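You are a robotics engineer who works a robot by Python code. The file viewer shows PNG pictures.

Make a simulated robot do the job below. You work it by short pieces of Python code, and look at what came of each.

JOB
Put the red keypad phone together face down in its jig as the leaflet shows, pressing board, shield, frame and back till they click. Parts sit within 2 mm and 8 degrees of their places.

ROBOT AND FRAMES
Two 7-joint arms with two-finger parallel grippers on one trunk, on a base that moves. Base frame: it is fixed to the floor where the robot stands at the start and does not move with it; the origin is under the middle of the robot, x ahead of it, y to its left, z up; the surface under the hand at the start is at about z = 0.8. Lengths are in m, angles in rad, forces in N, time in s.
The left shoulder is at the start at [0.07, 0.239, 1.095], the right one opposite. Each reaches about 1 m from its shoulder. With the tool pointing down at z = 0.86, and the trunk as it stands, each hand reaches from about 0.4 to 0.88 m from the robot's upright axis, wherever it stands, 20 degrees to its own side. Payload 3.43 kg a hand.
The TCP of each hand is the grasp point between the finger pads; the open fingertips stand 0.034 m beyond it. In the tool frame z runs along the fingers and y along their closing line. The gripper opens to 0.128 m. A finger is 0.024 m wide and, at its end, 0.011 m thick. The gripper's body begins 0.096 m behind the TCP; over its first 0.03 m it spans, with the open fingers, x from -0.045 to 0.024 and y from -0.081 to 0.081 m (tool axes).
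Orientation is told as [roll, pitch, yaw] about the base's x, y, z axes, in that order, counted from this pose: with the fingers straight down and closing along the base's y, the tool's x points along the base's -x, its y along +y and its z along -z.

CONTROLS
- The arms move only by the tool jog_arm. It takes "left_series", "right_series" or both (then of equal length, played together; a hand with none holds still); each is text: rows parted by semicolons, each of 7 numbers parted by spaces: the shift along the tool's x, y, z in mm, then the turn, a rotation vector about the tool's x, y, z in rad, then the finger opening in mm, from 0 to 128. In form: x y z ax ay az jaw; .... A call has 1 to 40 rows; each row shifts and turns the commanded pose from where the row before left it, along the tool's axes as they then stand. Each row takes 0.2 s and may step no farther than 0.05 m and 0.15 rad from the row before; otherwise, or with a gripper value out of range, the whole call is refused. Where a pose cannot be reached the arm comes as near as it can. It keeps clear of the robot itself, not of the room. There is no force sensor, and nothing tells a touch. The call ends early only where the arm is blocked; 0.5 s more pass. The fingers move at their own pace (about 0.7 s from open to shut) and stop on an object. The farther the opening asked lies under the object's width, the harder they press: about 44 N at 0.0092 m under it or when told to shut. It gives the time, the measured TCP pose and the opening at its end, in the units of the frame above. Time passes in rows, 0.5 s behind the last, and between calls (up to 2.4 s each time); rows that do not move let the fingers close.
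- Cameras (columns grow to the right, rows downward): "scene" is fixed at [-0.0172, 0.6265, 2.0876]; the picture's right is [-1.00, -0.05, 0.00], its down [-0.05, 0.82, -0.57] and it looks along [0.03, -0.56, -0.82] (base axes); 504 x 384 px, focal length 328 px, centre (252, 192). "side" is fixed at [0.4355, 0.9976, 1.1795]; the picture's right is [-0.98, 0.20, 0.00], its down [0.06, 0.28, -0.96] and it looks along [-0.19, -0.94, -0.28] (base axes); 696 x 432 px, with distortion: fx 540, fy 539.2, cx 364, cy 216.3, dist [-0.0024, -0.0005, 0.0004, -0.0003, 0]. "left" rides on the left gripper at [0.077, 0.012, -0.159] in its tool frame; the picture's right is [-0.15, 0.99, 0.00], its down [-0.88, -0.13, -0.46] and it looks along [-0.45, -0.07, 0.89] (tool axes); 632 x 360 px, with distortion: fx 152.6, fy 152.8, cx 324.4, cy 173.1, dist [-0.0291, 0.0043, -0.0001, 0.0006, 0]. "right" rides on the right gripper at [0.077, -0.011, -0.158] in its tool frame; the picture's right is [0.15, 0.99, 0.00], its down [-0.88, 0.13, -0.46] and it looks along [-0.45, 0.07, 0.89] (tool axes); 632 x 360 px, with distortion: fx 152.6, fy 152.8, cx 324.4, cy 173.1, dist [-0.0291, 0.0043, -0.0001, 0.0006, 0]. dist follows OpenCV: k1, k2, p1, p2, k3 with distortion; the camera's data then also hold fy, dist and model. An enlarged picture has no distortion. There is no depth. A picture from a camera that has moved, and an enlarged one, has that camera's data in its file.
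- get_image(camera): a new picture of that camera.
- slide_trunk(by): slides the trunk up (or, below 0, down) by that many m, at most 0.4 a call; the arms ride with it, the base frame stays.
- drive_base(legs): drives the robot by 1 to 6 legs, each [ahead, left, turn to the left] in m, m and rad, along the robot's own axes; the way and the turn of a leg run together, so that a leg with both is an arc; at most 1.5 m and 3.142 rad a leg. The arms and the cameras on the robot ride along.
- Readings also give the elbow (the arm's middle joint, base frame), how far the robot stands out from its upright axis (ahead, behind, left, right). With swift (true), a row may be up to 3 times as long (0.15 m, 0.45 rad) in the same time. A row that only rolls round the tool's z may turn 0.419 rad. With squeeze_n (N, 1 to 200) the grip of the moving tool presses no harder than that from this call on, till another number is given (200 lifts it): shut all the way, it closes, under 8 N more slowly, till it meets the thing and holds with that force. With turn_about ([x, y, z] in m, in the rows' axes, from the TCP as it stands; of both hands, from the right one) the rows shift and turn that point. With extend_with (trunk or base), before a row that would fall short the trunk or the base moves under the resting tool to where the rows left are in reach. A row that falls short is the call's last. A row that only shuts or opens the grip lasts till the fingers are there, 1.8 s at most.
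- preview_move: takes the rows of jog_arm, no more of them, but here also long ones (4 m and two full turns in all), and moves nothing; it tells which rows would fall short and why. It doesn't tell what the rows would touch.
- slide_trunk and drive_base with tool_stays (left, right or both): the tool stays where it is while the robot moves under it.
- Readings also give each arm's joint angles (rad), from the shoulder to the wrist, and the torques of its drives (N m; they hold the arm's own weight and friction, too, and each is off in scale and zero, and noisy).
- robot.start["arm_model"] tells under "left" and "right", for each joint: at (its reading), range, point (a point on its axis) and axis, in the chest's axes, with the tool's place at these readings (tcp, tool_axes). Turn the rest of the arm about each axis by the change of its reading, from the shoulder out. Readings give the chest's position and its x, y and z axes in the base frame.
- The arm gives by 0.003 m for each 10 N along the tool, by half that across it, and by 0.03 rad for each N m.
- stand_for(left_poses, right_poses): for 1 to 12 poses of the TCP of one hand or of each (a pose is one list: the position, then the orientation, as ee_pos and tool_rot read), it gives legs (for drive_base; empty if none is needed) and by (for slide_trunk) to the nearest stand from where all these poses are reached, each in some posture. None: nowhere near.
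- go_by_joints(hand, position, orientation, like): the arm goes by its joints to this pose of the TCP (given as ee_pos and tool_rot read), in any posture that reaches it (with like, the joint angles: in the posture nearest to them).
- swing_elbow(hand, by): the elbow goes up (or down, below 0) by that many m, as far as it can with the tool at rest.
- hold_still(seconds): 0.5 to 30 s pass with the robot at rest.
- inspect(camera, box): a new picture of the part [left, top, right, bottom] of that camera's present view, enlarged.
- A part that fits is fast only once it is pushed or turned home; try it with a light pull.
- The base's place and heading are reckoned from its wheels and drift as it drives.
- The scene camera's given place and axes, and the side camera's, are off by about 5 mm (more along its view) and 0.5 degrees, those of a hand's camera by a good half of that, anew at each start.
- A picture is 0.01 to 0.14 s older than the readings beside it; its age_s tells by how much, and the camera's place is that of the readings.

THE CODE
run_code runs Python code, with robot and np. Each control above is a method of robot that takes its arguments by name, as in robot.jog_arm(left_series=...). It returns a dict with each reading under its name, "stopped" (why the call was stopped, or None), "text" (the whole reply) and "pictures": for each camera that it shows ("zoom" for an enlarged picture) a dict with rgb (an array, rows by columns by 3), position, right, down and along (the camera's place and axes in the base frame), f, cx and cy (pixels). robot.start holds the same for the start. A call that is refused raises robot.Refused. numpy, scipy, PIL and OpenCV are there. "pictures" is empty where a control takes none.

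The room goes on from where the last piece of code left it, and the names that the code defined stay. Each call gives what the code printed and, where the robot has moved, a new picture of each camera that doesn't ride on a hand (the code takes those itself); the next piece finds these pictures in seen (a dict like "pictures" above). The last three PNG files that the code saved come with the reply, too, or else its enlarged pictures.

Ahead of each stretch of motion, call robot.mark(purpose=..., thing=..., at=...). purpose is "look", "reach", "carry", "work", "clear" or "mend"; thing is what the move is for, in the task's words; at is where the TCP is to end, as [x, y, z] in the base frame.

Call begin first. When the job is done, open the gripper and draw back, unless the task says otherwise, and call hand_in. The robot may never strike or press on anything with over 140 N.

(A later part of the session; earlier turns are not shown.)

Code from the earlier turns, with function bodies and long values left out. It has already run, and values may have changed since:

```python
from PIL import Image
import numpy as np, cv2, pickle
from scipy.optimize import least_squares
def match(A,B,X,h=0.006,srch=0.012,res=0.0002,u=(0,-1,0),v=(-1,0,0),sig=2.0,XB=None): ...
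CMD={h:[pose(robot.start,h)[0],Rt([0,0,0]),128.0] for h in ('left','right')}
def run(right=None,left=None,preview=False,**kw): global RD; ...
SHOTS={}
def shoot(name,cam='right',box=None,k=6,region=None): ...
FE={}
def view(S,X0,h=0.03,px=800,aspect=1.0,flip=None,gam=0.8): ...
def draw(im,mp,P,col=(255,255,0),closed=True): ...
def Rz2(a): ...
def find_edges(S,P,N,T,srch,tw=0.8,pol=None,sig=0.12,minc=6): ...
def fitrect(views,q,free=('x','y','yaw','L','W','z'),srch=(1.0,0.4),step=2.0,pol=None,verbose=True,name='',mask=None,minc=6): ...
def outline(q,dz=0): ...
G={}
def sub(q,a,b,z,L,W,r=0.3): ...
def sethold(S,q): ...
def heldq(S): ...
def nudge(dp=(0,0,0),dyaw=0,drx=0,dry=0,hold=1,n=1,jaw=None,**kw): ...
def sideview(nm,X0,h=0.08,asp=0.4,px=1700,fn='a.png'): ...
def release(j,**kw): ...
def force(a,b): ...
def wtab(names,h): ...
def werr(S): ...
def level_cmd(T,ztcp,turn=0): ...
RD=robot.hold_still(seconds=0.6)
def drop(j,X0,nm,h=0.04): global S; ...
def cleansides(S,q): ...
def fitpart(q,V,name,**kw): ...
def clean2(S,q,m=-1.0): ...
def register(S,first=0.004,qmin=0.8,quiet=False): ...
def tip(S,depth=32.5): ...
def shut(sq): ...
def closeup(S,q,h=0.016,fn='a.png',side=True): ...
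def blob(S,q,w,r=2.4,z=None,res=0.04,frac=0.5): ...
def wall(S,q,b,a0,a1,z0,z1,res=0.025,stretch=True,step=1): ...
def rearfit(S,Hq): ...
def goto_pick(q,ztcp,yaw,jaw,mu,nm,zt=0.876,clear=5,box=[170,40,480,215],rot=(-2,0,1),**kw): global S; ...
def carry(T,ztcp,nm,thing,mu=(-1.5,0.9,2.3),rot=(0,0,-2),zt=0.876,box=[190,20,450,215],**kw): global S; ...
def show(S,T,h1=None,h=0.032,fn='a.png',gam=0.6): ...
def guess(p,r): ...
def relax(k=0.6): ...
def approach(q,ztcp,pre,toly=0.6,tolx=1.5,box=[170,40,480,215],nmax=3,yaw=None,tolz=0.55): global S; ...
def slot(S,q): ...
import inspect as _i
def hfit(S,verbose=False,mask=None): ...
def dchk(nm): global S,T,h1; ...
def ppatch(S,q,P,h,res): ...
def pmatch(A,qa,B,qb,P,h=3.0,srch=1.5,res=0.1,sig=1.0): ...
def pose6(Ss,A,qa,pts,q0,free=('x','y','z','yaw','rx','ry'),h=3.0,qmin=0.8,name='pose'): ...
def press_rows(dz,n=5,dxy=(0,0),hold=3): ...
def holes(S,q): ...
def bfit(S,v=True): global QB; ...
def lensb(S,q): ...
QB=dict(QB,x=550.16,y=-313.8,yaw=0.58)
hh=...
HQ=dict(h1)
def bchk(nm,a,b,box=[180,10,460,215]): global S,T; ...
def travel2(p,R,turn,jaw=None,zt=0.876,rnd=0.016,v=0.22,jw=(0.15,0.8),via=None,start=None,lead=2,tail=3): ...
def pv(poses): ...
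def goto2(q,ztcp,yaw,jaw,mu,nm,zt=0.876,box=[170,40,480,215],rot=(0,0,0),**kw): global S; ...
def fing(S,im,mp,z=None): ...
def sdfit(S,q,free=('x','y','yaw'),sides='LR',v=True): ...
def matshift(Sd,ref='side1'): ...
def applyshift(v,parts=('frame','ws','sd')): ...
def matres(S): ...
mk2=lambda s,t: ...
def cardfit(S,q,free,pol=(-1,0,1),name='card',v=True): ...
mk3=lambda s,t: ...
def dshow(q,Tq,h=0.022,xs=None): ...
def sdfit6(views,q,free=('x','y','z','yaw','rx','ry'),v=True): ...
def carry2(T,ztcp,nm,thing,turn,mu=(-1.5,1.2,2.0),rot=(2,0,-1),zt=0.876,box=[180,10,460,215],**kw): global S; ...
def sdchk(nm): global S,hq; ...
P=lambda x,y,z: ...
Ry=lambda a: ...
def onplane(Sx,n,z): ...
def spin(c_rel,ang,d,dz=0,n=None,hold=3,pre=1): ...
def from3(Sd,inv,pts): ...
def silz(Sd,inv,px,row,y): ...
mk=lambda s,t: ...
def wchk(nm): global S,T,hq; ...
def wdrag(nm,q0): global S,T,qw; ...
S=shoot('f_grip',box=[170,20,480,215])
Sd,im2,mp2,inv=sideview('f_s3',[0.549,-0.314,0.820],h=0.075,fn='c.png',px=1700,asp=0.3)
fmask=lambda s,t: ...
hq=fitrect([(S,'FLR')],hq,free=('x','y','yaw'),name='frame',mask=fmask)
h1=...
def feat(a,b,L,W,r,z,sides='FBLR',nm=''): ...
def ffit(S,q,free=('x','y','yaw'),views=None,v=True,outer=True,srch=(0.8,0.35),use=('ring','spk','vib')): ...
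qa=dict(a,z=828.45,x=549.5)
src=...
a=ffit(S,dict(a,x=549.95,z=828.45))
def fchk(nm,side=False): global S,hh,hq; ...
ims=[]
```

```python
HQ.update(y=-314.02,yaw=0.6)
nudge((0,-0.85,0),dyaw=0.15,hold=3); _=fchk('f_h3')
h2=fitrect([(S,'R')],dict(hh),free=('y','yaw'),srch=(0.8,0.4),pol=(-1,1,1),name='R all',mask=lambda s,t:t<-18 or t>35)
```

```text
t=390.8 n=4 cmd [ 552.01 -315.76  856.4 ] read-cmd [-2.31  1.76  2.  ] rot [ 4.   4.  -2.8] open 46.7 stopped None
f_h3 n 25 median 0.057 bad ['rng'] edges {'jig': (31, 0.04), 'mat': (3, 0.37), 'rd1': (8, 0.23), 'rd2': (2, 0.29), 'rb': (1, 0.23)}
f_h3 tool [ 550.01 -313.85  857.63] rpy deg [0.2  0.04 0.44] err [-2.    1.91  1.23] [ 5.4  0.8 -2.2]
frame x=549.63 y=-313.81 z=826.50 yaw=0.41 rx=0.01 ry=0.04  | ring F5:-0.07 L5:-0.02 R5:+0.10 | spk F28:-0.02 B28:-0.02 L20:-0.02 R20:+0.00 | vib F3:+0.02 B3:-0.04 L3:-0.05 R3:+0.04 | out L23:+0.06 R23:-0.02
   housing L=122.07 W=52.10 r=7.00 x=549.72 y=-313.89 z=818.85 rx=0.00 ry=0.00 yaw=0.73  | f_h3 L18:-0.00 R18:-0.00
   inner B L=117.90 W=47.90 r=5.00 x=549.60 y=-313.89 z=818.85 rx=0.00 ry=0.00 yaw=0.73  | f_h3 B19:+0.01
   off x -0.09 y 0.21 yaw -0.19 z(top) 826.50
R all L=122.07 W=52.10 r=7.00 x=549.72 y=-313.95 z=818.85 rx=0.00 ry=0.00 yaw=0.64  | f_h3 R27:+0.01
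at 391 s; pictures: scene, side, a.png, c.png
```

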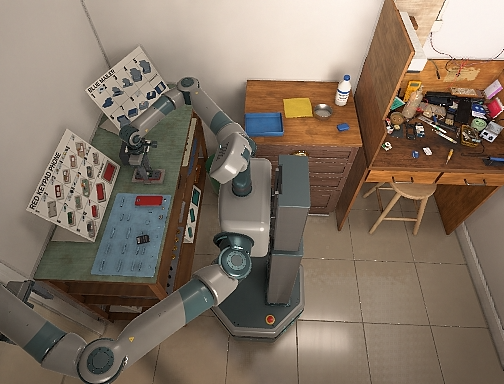

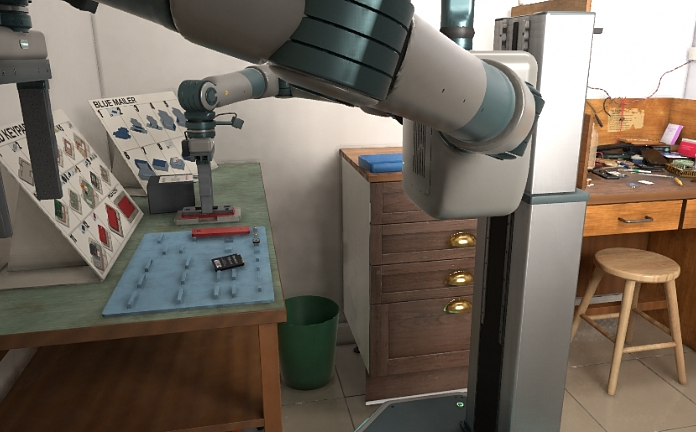

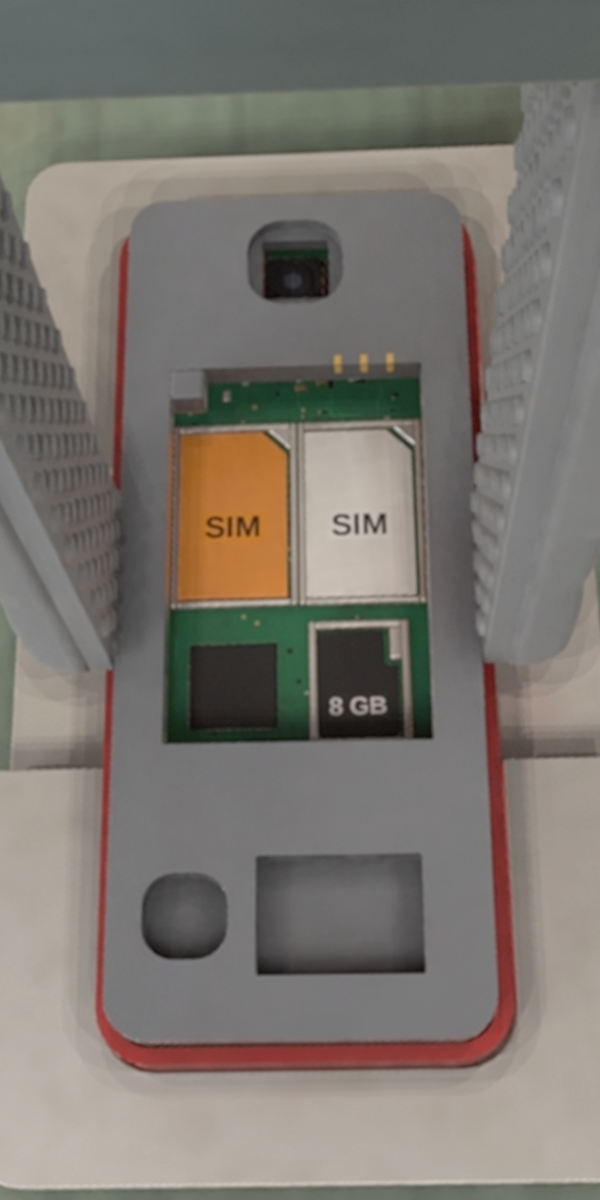

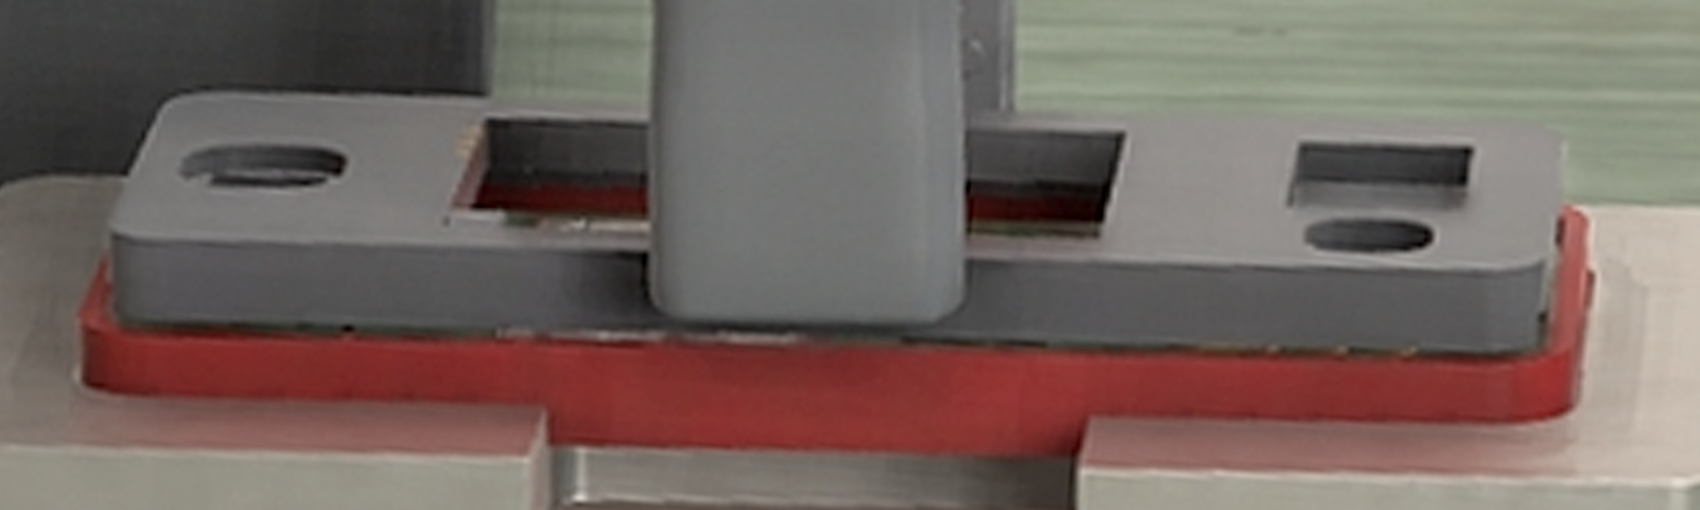

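```python
RD0=RD; HQ.update(x=549.65,y=-313.92,yaw=0.68)
p,R,j=CMD['right']; R1=Rz2(np.radians(0.22))@R
w=[(p+[0,0,-0.0003],R1,0),(p+[0,0,-0.0013],R1,0)]+[(p+[0,0,-0.0024],R1,0)]*4
run(right=w); _=fchk('f_h4'); print(force(RD0,RD))
```

```text
t=392.1 n=6 cmd [ 552.01 -315.76  854.  ] read-cmd [-2.11  2.16  1.5 ] rot [2.  3.  2.3] open 46.7 stopped None
f_h4 n 25 median 0.046 bad ['rng'] edges {'jig': (33, 0.03), 'rd1': (8, 0.29)}
f_h4 tool [ 549.87 -313.39  856.09] rpy deg [0.19 0.02 0.85] err [-2.14  2.37  2.09] [5.3 0.4 1.3]
frame x=549.50 y=-313.36 z=824.96 yaw=0.84 rx=0.01 ry=0.02  | ring F5:-0.06 L5:+0.00 R5:+0.13 | spk F28:-0.03 B28:-0.02 L20:-0.00 R20:-0.01 | vib F3:+0.03 B3:-0.05 L3:-0.04 R3:+0.03 | out L23:+0.06 R23:+0.02
   housing L=122.07 W=52.10 r=7.00 x=549.65 y=-313.81 z=818.85 rx=0.00 ry=0.00 yaw=0.81  | f_h4 L18:+0.00 R18:+0.00
   inner B L=117.90 W=47.90 r=5.00 x=549.39 y=-313.81 z=818.85 rx=0.00 ry=0.00 yaw=0.81  | f_h4 B19:+0.00
   off x -0.15 y 0.56 yaw 0.16 z(top) 824.96
[ 0.5 -0.9  1.4]
at 392 s; pictures: scene, side, a.png, c.png
```

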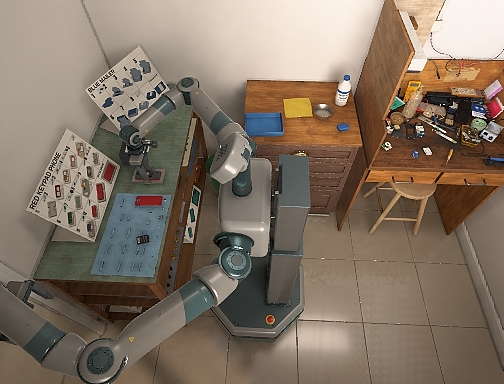

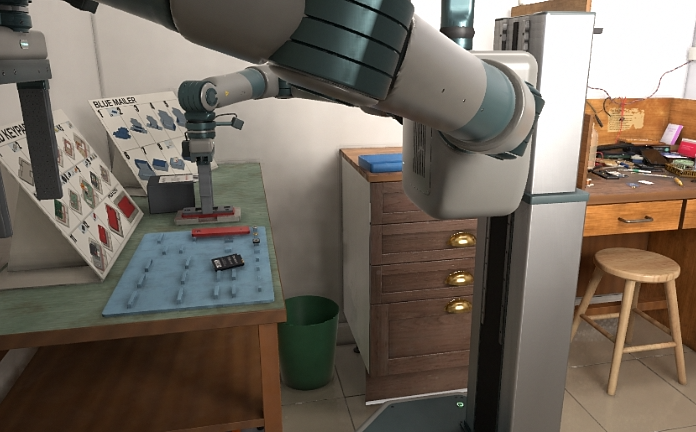

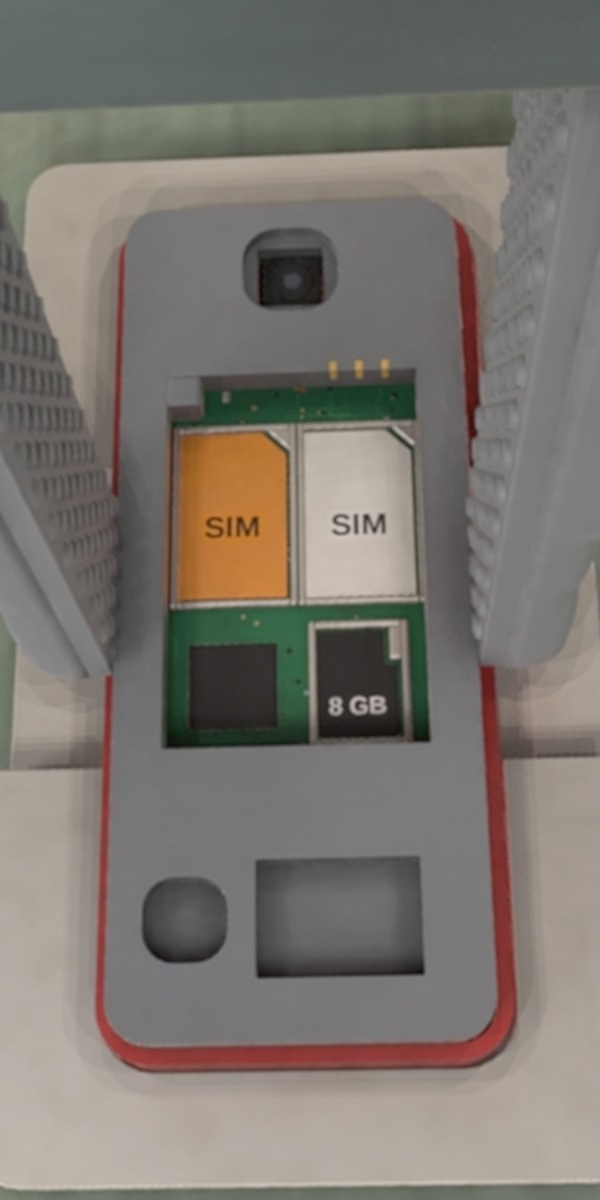

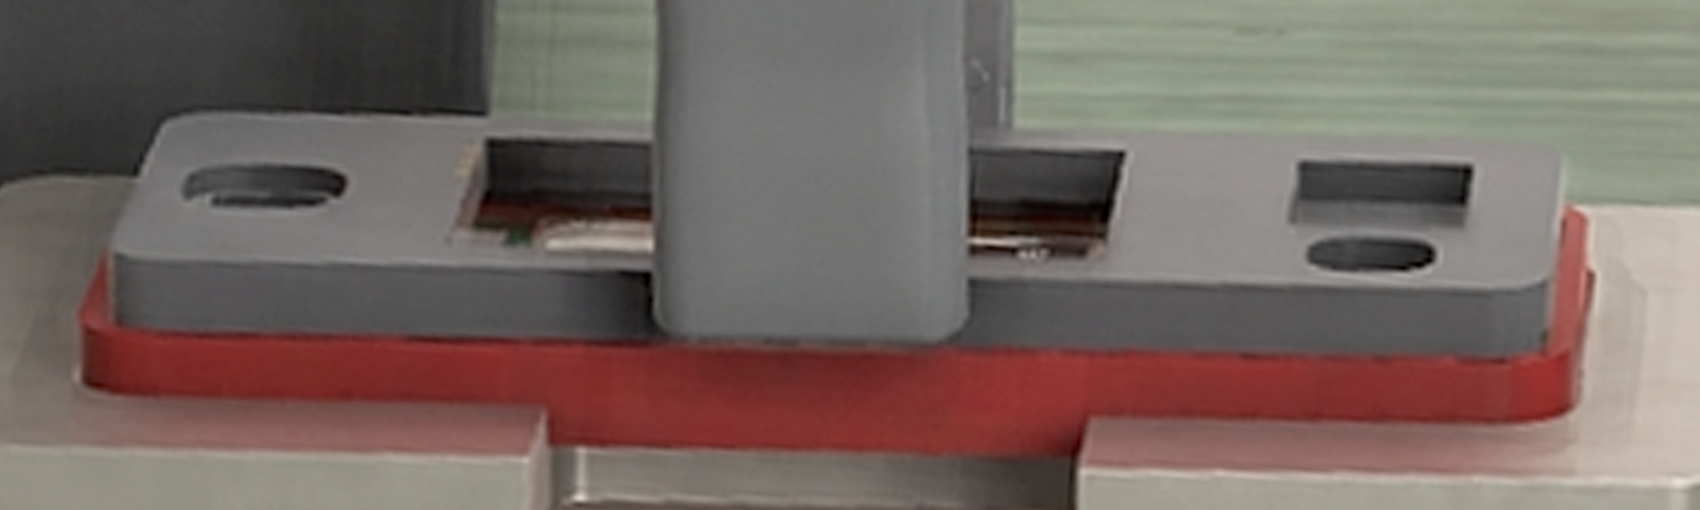

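```python
robot.mark(purpose='work',thing='frame',at=[0.5499,-0.3137,0.8546])
run(right=press_rows(-10.5,n=5,dxy=(0.1,-0.4),hold=3)); print('force',force(RD0,RD))
Sd,im2,mp2,inv=fchk('f_p1')
b=ffit(S,hq,free=('x','y','z','yaw','ry'))
c_=fitrect([(Sd,'FBR')],hq,free=('x','z','ry'),name='side',mask=lambda s,t: s!='R' or abs(t)>22)
c_=fitrect([(SHOTS['f_h4s'],'FBR')],dict(hq,z=825,y=-313.36),free=('x','z','ry'),name='side before',mask=lambda s,t: s!='R' or abs(t)>22)
```

```text
t=393.8 n=8 cmd [ 552.11 -316.16  843.5 ] read-cmd [-2.41  3.56  9.7 ] rot [-2.  -0.1  1.4] open 46.7 stopped None
force [-3.  -3.9 22.9]
f_p1 n 25 median 0.062 bad ['rng'] edges {'jig': (28, 0.03), 'rd1': (7, 0.29), 'mat': (1, 0.37)}
f_p1 tool [ 549.97 -313.5   854.34] rpy deg [-0.05 -0.1   0.89] err [-2.14  2.66 10.84] [ 1.1 -1.7  1.9]
frame x=549.76 y=-313.59 z=823.21 yaw=0.85 rx=-0.24 ry=-0.09  | ring F5:-0.02 B4:+0.12 L5:-0.02 R5:+0.17 | spk F28:-0.00 B28:-0.00 L20:+0.03 R20:+0.02 | vib F3:+0.07 B3:-0.05 L3:+0.05 R3:-0.04 | out L23:+0.06 R22:+0.04
   housing L=122.07 W=52.10 r=7.00 x=549.65 y=-313.84 z=818.85 rx=0.00 ry=0.00 yaw=0.75  | f_p1 L18:+0.00 R18:+0.00
   inner B L=117.90 W=47.90 r=5.00 x=549.42 y=-313.84 z=818.85 rx=0.00 ry=0.00 yaw=0.75  | f_p1 B19:+0.00
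   off x 0.11 y 0.33 yaw 0.17 z(top) 823.21
frame x=549.66 y=-313.60 z=823.61 yaw=0.84 rx=-0.24 ry=0.22  | ring F5:+0.00 B4:+0.12 L5:-0.01 R5:+0.15 | spk F28:-0.02 B28:-0.02 L20:-0.01 R20:-0.00 | vib F3:+0.05 B3:-0.06 L3:-0.04 R3:+0.02 | out L23:+0.05 R23:-0.01
side x=549.36 y=-313.59 yaw=0.85 L=117.31 W=47.47 z=822.97 r=5.00 rx=-0.24 ry=-0.96  | f_p1s F19:+0.01 B17:+0.01 R9:+0.02
side before x=549.51 y=-313.36 yaw=0.85 L=117.31 W=47.47 z=824.94 r=5.00 rx=-0.24 ry=0.02  | f_h4s F19:-0.04 B9:-0.07 R23:+0.01
at 394 s; pictures: scene, side, a.png, c.png
```

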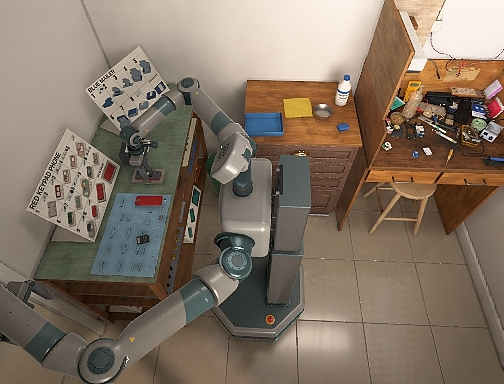

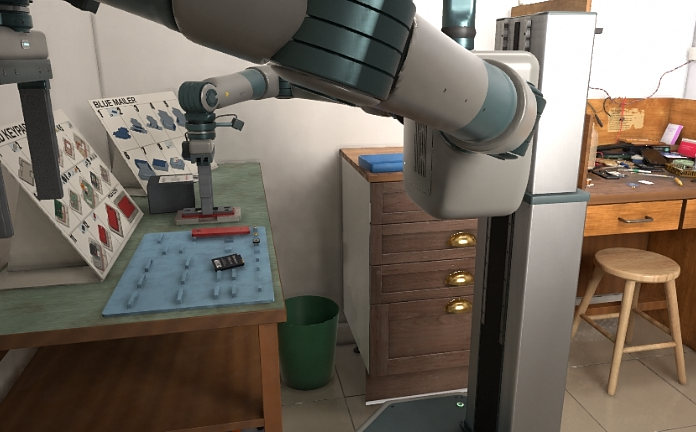

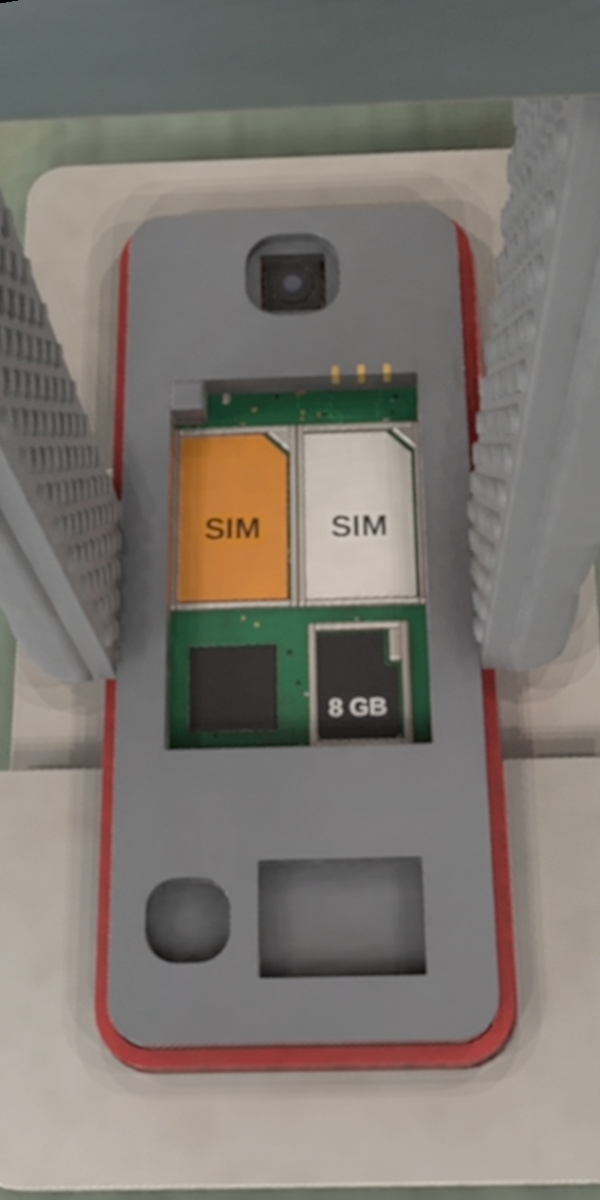

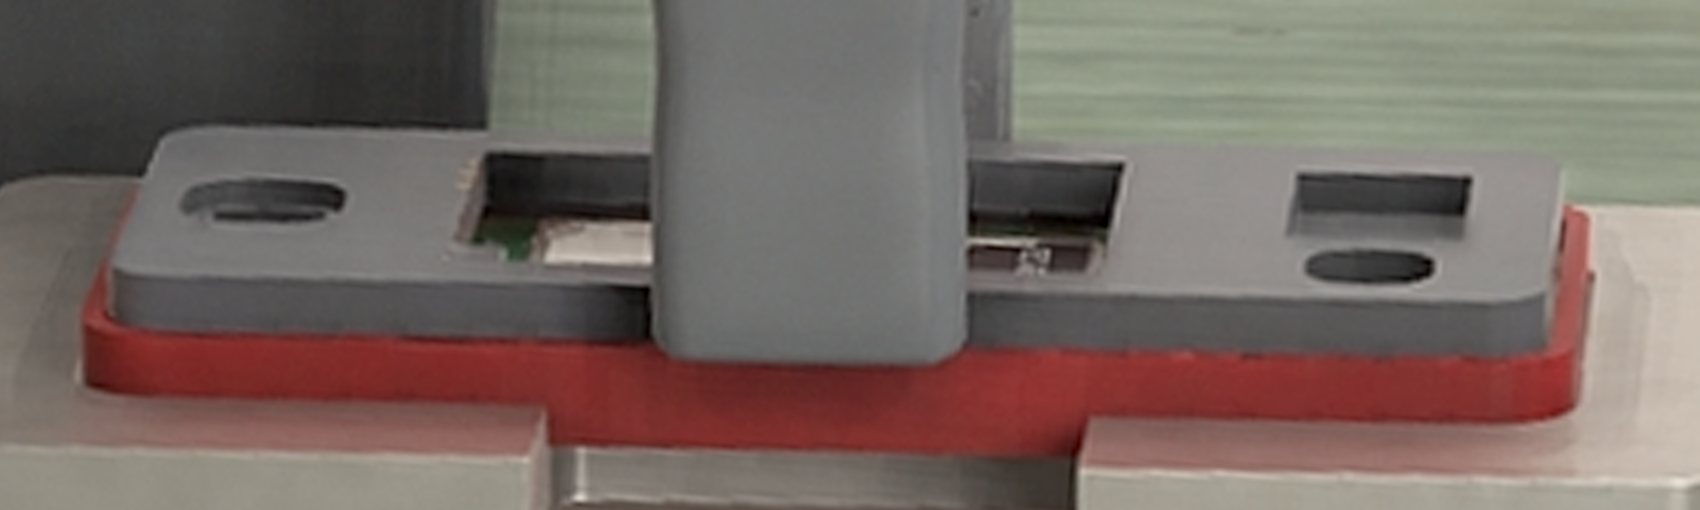

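```python
def sidemove(A,B,pts,h=0.004):
    out={}
    for k,X in pts.items():
        X=np.array(X)/1000; d=X-A.t; d/=np.linalg.norm(d); u=np.cross(d,[0,0,1]); u/=np.linalg.norm(u); v=np.cross(d,u)
        Y,qq=match(A,B,X,h,0.003,0.0001,u,v)
        out[k]=None if Y is None else (round(float((Y-X)@u*-1000*np.sign(-u[0])),2),round(float(-(Y-X)@v*1000/np.hypot(d[0],d[1])),2),round(float(qq),2))
    return out
FP={'ring':(597.7,-313,824),'vib':(505.6,-300,824),'spk':(505.6,-322,823.5),'hF':(609,-289,816),'hB':(490,-291,815),'hMid':(566,-288,811),'jig':(573,-272,812)}
print(sidemove(SHOTS['f_h4s'],SHOTS['f_p1s'],FP))
p,R,j=CMD['right']; RDp=RD
run(right=press_rows(12.1,n=5,hold=3)); print('force',force(RD0,RD))
Sd,im2,mp2,inv=fchk('f_pull')
print(sidemove(SHOTS['f_p1s'],SHOTS['f_pulls'],FP))
```

```text
{'ring': (0.05, -1.28, 0.97), 'vib': (0.08, -1.05, 0.99), 'spk': (0.11, -1.0, 0.99), 'hF': (-0.1, -0.01, 0.98), 'hB': (-0.08, 0.03, 0.99), 'hMid': (-0.02, 0.0, 0.99), 'jig': (0.04, 0.03, 0.98)}
t=395.5 n=8 cmd [ 552.11 -316.16  855.6 ] read-cmd [-2.31  2.16  0.9 ] rot [4.9 6.1 4.3] open 46.7 stopped None
force [ 0.  -0.3 -0.8]
f_pull n 25 median 0.041 bad ['rng'] edges {'jig': (33, 0.03), 'rd1': (7, 0.28)}
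f_pull tool [ 549.96 -313.74  856.47] rpy deg [0.16 0.13 0.92] err [-2.14  2.42  0.87] [4.8 2.4 2.3]
frame x=549.63 y=-313.69 z=825.34 yaw=0.88 rx=-0.02 ry=0.13  | ring F5:+0.00 B5:+0.12 L5:-0.01 R5:+0.19 | spk F28:-0.00 B28:+0.00 L20:+0.03 R20:+0.02 | vib F3:+0.06 B3:-0.05 L3:+0.06 R3:-0.02 | out L23:+0.07 R23:+0.06
   housing L=122.07 W=52.10 r=7.00 x=549.65 y=-313.70 z=818.85 rx=0.00 ry=0.00 yaw=0.96  | f_pull L18:+0.02 R18:+0.01
   inner B L=117.90 W=47.90 r=5.00 x=549.48 y=-313.70 z=818.85 rx=0.00 ry=0.00 yaw=0.96  | f_pull B19:+0.01
   off x -0.02 y 0.23 yaw 0.20 z(top) 825.34
{'ring': (0.07, 1.98, 0.98), 'vib': (0.02, 2.43, 0.98), 'spk': (-0.79, 2.3, 0.99), 'hF': (-0.18, -0.04, 0.85), 'hB': (-0.02, -0.01, 0.97), 'hMid': (0.03, 1.63, 0.92), 'jig': (0.01, -0.03, 0.96)}
at 396 s; pictures: scene, side, a.png, c.png
```

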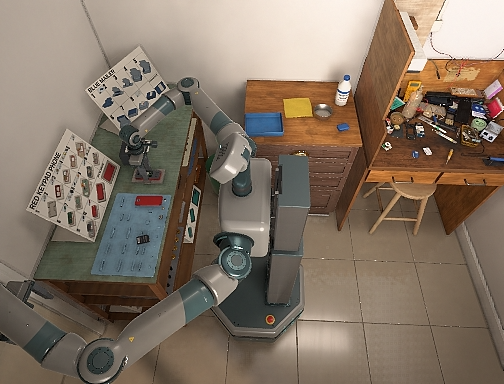

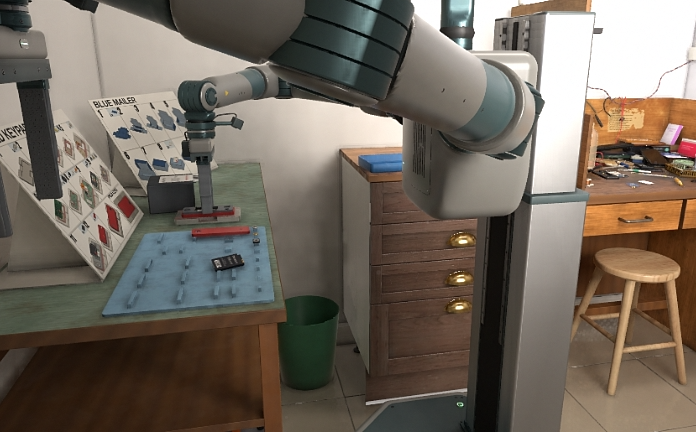

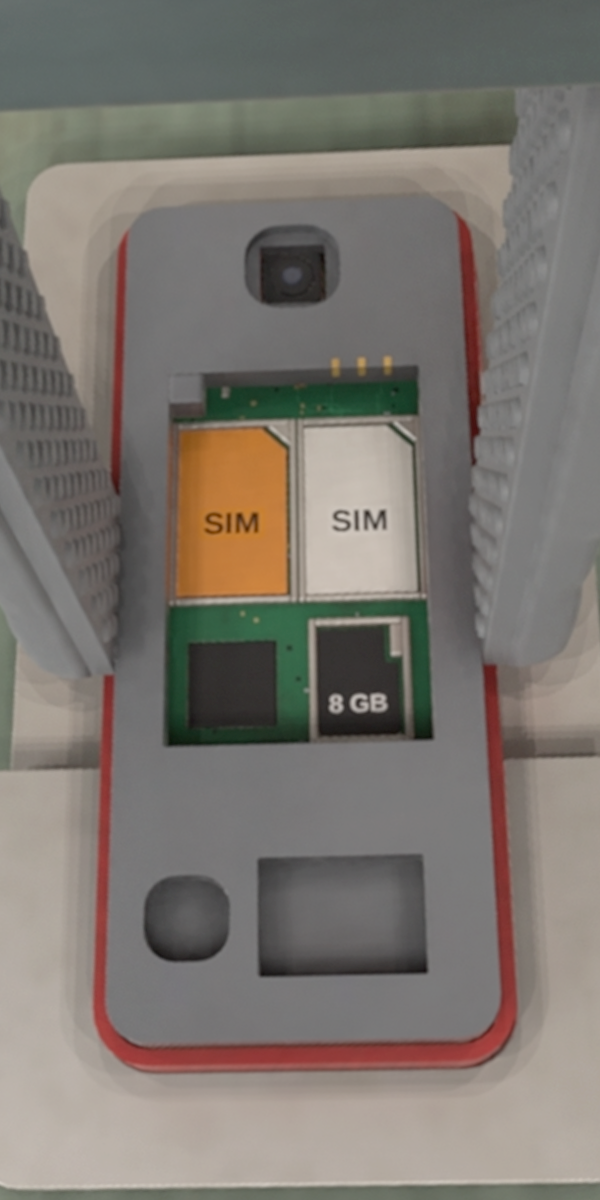

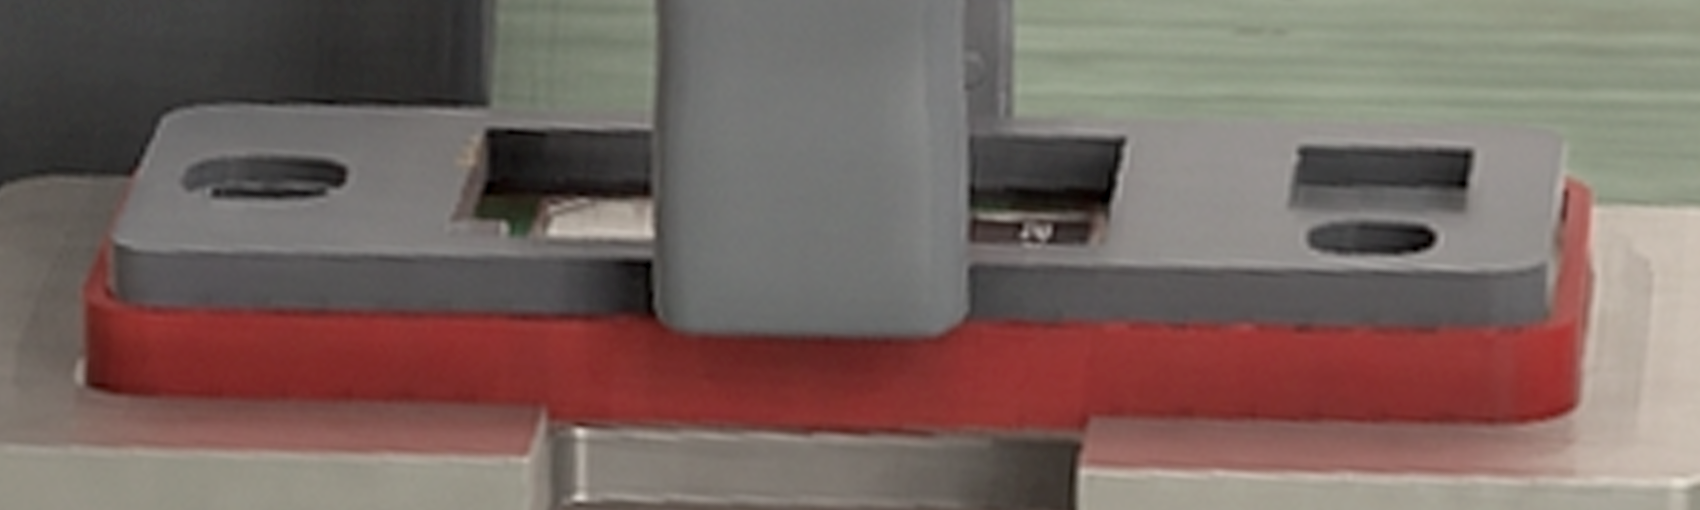

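```python
robot.mark(purpose='clear',thing='frame',at=[0.5499,-0.3137,0.8545])
p,R,j=CMD['right']; p1=p+[0,0.0,-0.0036]
run(right=[(p+[0,0,-0.0018],R,0),(p1,R,0),(p1,R,0),(p1,R,0),(p1,R,56)])
S=shoot('f_rel',box=[170,10,480,215]); register(S,0.003)
Sd,im2,mp2,inv=sideview('f_rels',[0.549,-0.314,0.820],h=0.07,fn='c.png',px=1700,asp=0.3)
print(sidemove(SHOTS['f_p1s'],Sd,FP))
QF=ffit(S,dict(hq,z=823.7,rx=0,ry=0),free=('x','y','yaw')); b=ffit(S,QF,free=('x','y','z','yaw','ry'))
Sr,im,mp,inv=sideview('row',[0.445,-0.13,0.812],h=0.03,fn='a.png',px=1300,asp=0.9)
for k in ('rng','vib','spk'): print(k,FE[k]['X']*1000)
print([k for k in G])
```

```text
t=396.8 n=5 cmd [ 552.11 -316.16  852.  ] read-cmd [-2.31  1.66  2.2 ] rot [3.  1.  1.3] open 56.2 stopped None
f_rel n 24 median 0.050 bad ['rng'] edges {'jig': (33, 0.03), 'rd1': (6, 0.29), 'mat': (2, 0.37)}
f_rel tool [ 550.48 -313.87  853.56] rpy deg [ 0.08 -0.01  0.89] err [-1.62  2.3   1.56] [ 3.4 -0.1  2. ]
{'ring': (0.59, 0.13, 0.97), 'vib': (0.6, 0.1, 1.0), 'spk': (0.88, 0.11, 0.99), 'hF': (0.41, 0.09, 0.97), 'hB': (0.39, -0.09, 0.95), 'hMid': (0.01, 0.05, 0.97), 'jig': (0.03, -0.03, 0.98)}
frame x=550.14 y=-313.80 z=823.70 yaw=0.83 rx=0.00 ry=0.00  | ring F5:-0.14 B4:+0.22 L5:-0.01 R5:+0.14 | spk F28:-0.01 B28:-0.02 L20:-0.00 R20:+0.01 | vib F3:+0.02 B3:-0.03 L3:-0.02 R3:+0.01 | out L23:+0.05 R23:+0.01
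frame x=550.12 y=-313.78 z=823.66 yaw=0.85 rx=0.00 ry=0.22  | ring F5:+0.01 B5:+0.11 L5:-0.02 R5:+0.15 | spk F28:-0.02 B28:-0.02 L20:-0.01 R20:+0.00 | vib F3:+0.02 B3:-0.04 L3:-0.03 R3:+0.02 | out L23:+0.05 R23:+0.00
rng [ 440.7654 -177.8929  814.8266]
vib [ 440.3916 -132.0942  813.8964]
spk [439.9447 -84.0832 814.8005]
['hous', 'housin', 'lens', 'key', 'board', 'frame', 'jig', 'jigin', 'ear', 'tor', 'mic', 'mat', 'disp', 'shield', 'cam', 'sd', 'ws', 'os0', 'os']
at 397 s; pictures: scene, side, c.png, a.png
```

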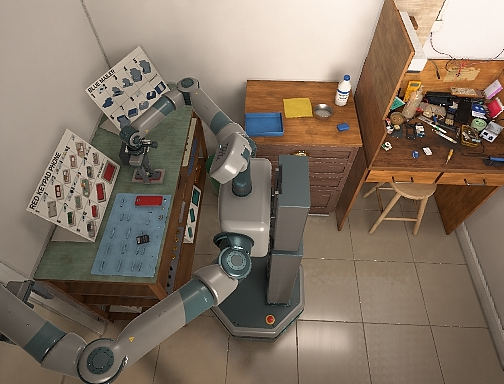

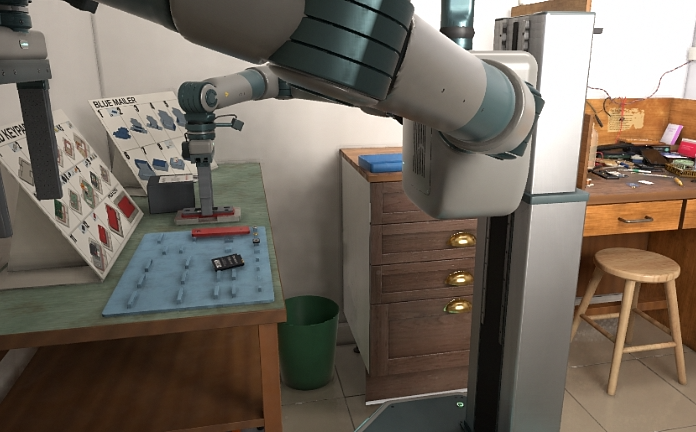

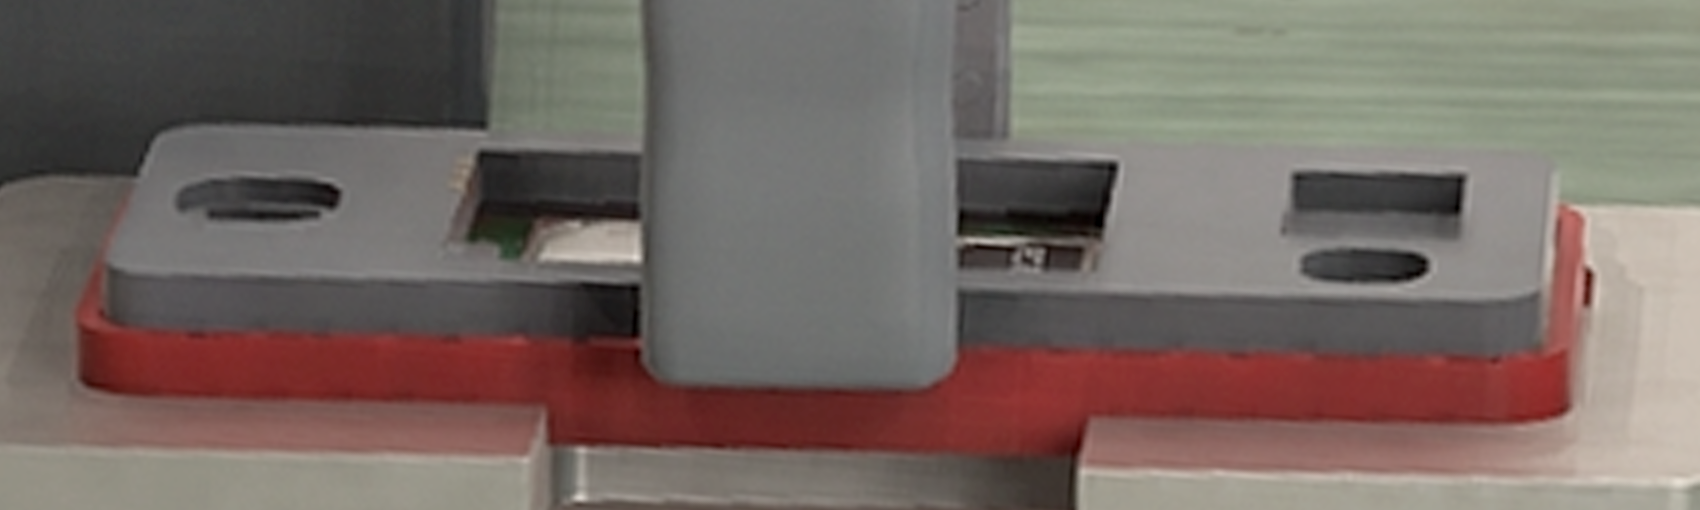

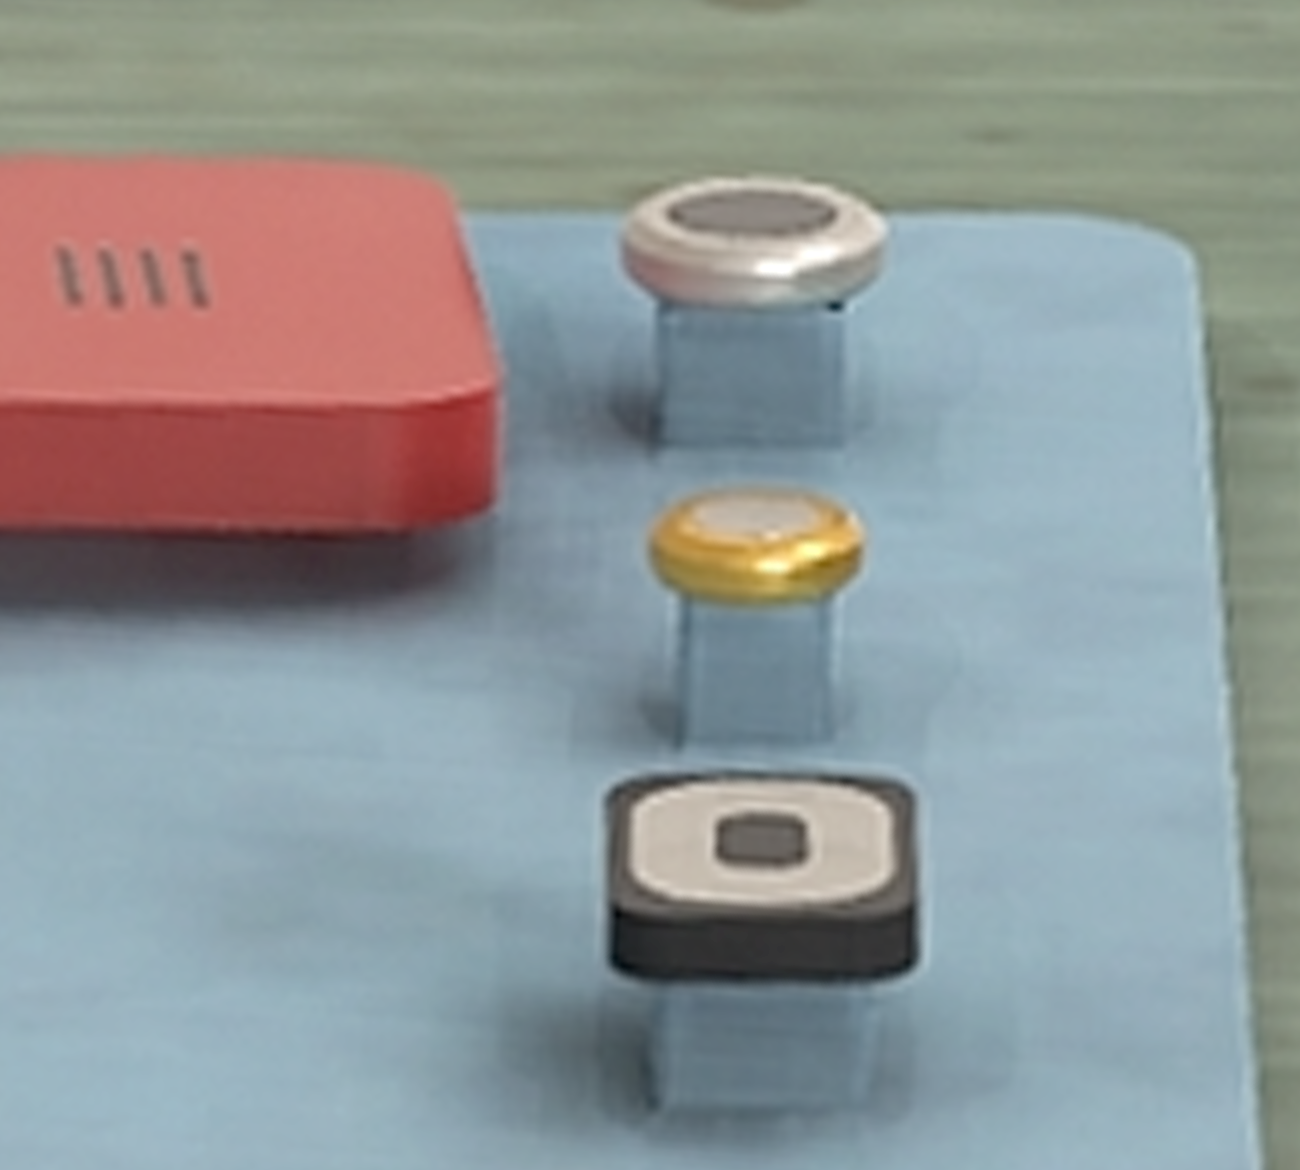

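```python
G['rng']=dict(x=440.5,y=-177.9,yaw=0.5,L=12.8,W=12.8,r=6.3,z=813.0)
robot.mark(purpose='reach',thing='camera ring',at=[0.4372,-0.1779,0.8465])
goto2({'x':437.0,'y':-177.9},853.0,0.5,20.0,(-1.2,1.9,1.8),'r_hov',zt=0.872,rnd=0.012,jw=(0.3,0.85))
print(tip(S,34.9))
im,mp,_=view(S,[0.442,-0.178,0.813],0.025,1000,1.0,gam=0.7); draw(im,mp,outline(G['rng'])); fing(S,im,mp,z=813); Image.fromarray(im).save('a.png')
```

```text
t=399.1 n=11 cmd [ 438.2 -179.8  851.2] read-cmd [-3.5  3.2  3.3] rot [ 5.   0.  -0.7] open 20.2 stopped None
r_hov n 21 median 0.146 bad ['spk', 'rng', 'u4', 'bat0', 'bat1', 'bat6'] edges {'jig': (7, 0.02), 'rk2': (5, 0.12), 'pw': (6, 0.23), 'mat': (3, 0.13)}
r_hov tool [ 435.94 -176.76  854.05] rpy deg [0.25 0.04 0.44] err [-2.26  3.04  2.85] [ 4.3  0.8 -1. ]
(array([ 435.9168, -176.6068,  819.1475]), np.float64(854.0471727054139))
at 399 s; pictures: scene, side, a.png
```

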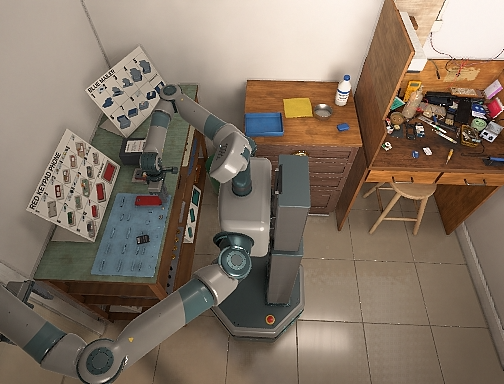

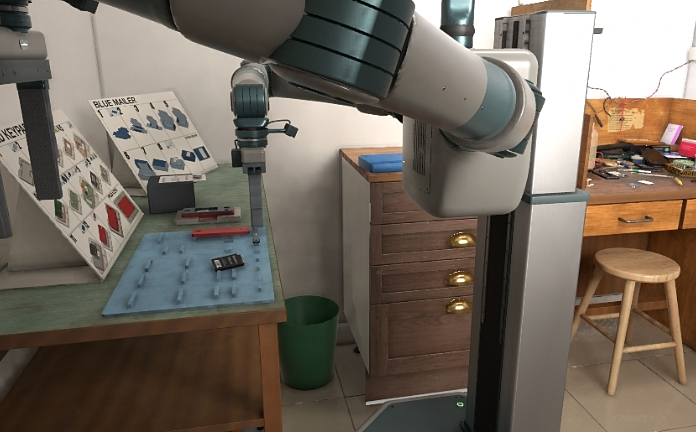

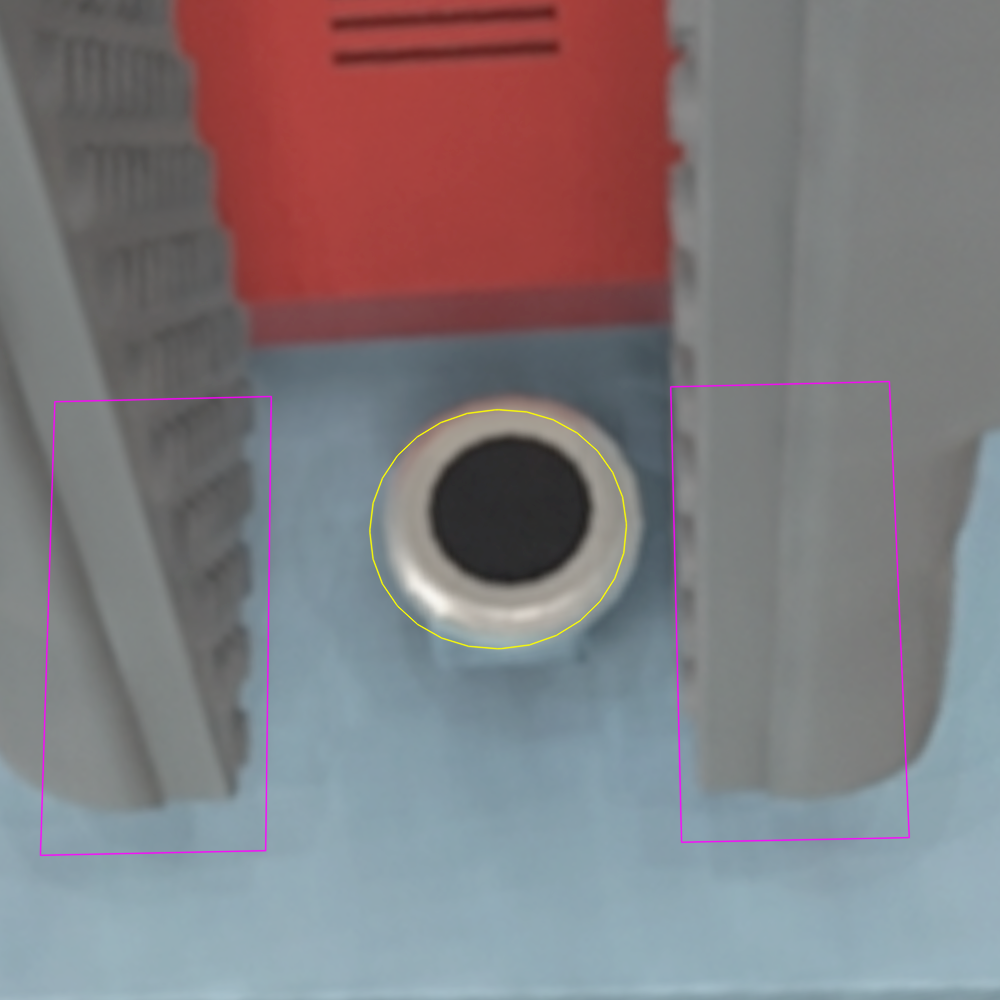

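```python
def circ(views,c,r,free=('x','y','r'),srch=(1.2,0.4),ang=None,v=True,pol=None,minc=6):
    q=dict(x=c[0],y=c[1],z=c[2],r=r); th=np.radians(np.arange(0,360,8)); 
    if ang: th=np.array([t for t in th if ang(np.degrees(t))])
    if not isinstance(views,list): views=[views]
    def geom(q,th):
        N=np.stack([np.cos(th),np.sin(th),0*th],1); return (np.array([q['x'],q['y'],q['z']])+N*q['r'])/1000,N,np.stack([-np.sin(th),np.cos(th),0*th],1)
    for sr in srch:
        data=[]
        for Sx in views:
            P_,N,T_=geom(q,th); d,ok,_=find_edges(Sx,P_,N,T_,sr,0.2,pol,minc=minc); data.append((Sx,th[ok],Sx.ray(Sx.n(P_+N*d[:,None]/1000))[ok]))
        def res(v_):
            qq=dict(q,**dict(zip(free,v_))); out=[]
            for Sx,t,rays in data:
                P_,N,T_=geom(qq,t); m=np.cross(T_,rays); m/=np.linalg.norm(m,axis=1,keepdims=True); out.append(((Sx.t-P_)*m).sum(1)*1000)
            return np.concatenate(out)
        s=least_squares(res,[q[k] for k in free],loss='cauchy',f_scale=0.08); q.update(zip(free,map(float,s.x)))
    if v: print('circle',{k:round(x,2) for k,x in q.items()},len(res(s.x)),'med %.3f'%np.median(np.abs(res(s.x))))
    return q
Sd,im,mp,inv=sideview('map2',[0.54,-0.02,0.806],h=0.17,asp=0.5,px=1200,fn='c.png')
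def matshift2(Sd,ref):
    A=[];B=[]
    pts=[('spk',(439.9,-84,814.8)),('vib',(440.4,-132,813.9)),('pw',(439.5,-36,811.3)),('rd1',(587,-64,811.2)),('rd2',(618.7,-64,811.2)),('rb',(638.4,-135,811.2)),('bk',(565,-170,815)),('gr',(473,-175,813)),('osp',(496,-113,811)),('p3',(438.5,55,811)),('rk1',(507.6,93,811)),('r4',(567,93,811)),('r5',(637,93,811)),('bat',(508,38,813))]
    for k,X in pts:
        X=np.array(X)/1000; d=X-Sd.t; d/=np.linalg.norm(d); u=np.cross(d,[0,0,1]); u/=np.linalg.norm(u); v=np.cross(d,u)
        Y,qq=match(SHOTS[ref],Sd,X,0.006,0.003,0.00015,u,v)
        if Y is not None and qq>0.8:
            Y=Sd.onz(Sd.n(Y),X[2]); A.append(X[:2]*1000); B.append(Y[:2]*1000); print(k,np.round((Y-X)[:2]*1000,2),round(qq,2),end=' | ')
    A,B=np.array(A),np.array(B); c=np.array([549.,-11.])
    f=lambda v:(((A-c)@Rz2(v[2])[:2,:2].T+c+v[:2]-B)*[1,0.3]).ravel()
    s=least_squares(f,np.zeros(3),loss='soft_l1',f_scale=0.1); print('\nshift',s.x[:2],'deg',np.degrees(s.x[2])); return s.x
vs=matshift2(Sd,'lost1')
cr=circ(S,(440.9,-178.5,814.7),4.0)
```

```text
spk [-0.1  -0.15] 0.97 | vib [-0.1  0.1] 0.83 | pw [-0.17 -0.25] 0.97 | rd1 [-0.04  0.16] 0.94 | rd2 [-0.06  0.22] 0.83 | rb [-0.01  0.  ] 0.96 | bk [-0.13 -0.2 ] 0.95 | gr [-0.17 -0.65] 0.93 | osp [-0.72  0.08] 0.98 | p3 [-0.1  -0.18] 0.94 | rk1 [-0.08  0.18] 0.98 | bat [-0.06  0.27] 0.99 | 
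shift [-0.0981 -0.016 ] deg -0.007332376125133844
circle {'x': 440.79, 'y': -178.59, 'z': 814.7, 'r': 4.05} 45 med 0.009
at 399 s; pictures: c.png
```

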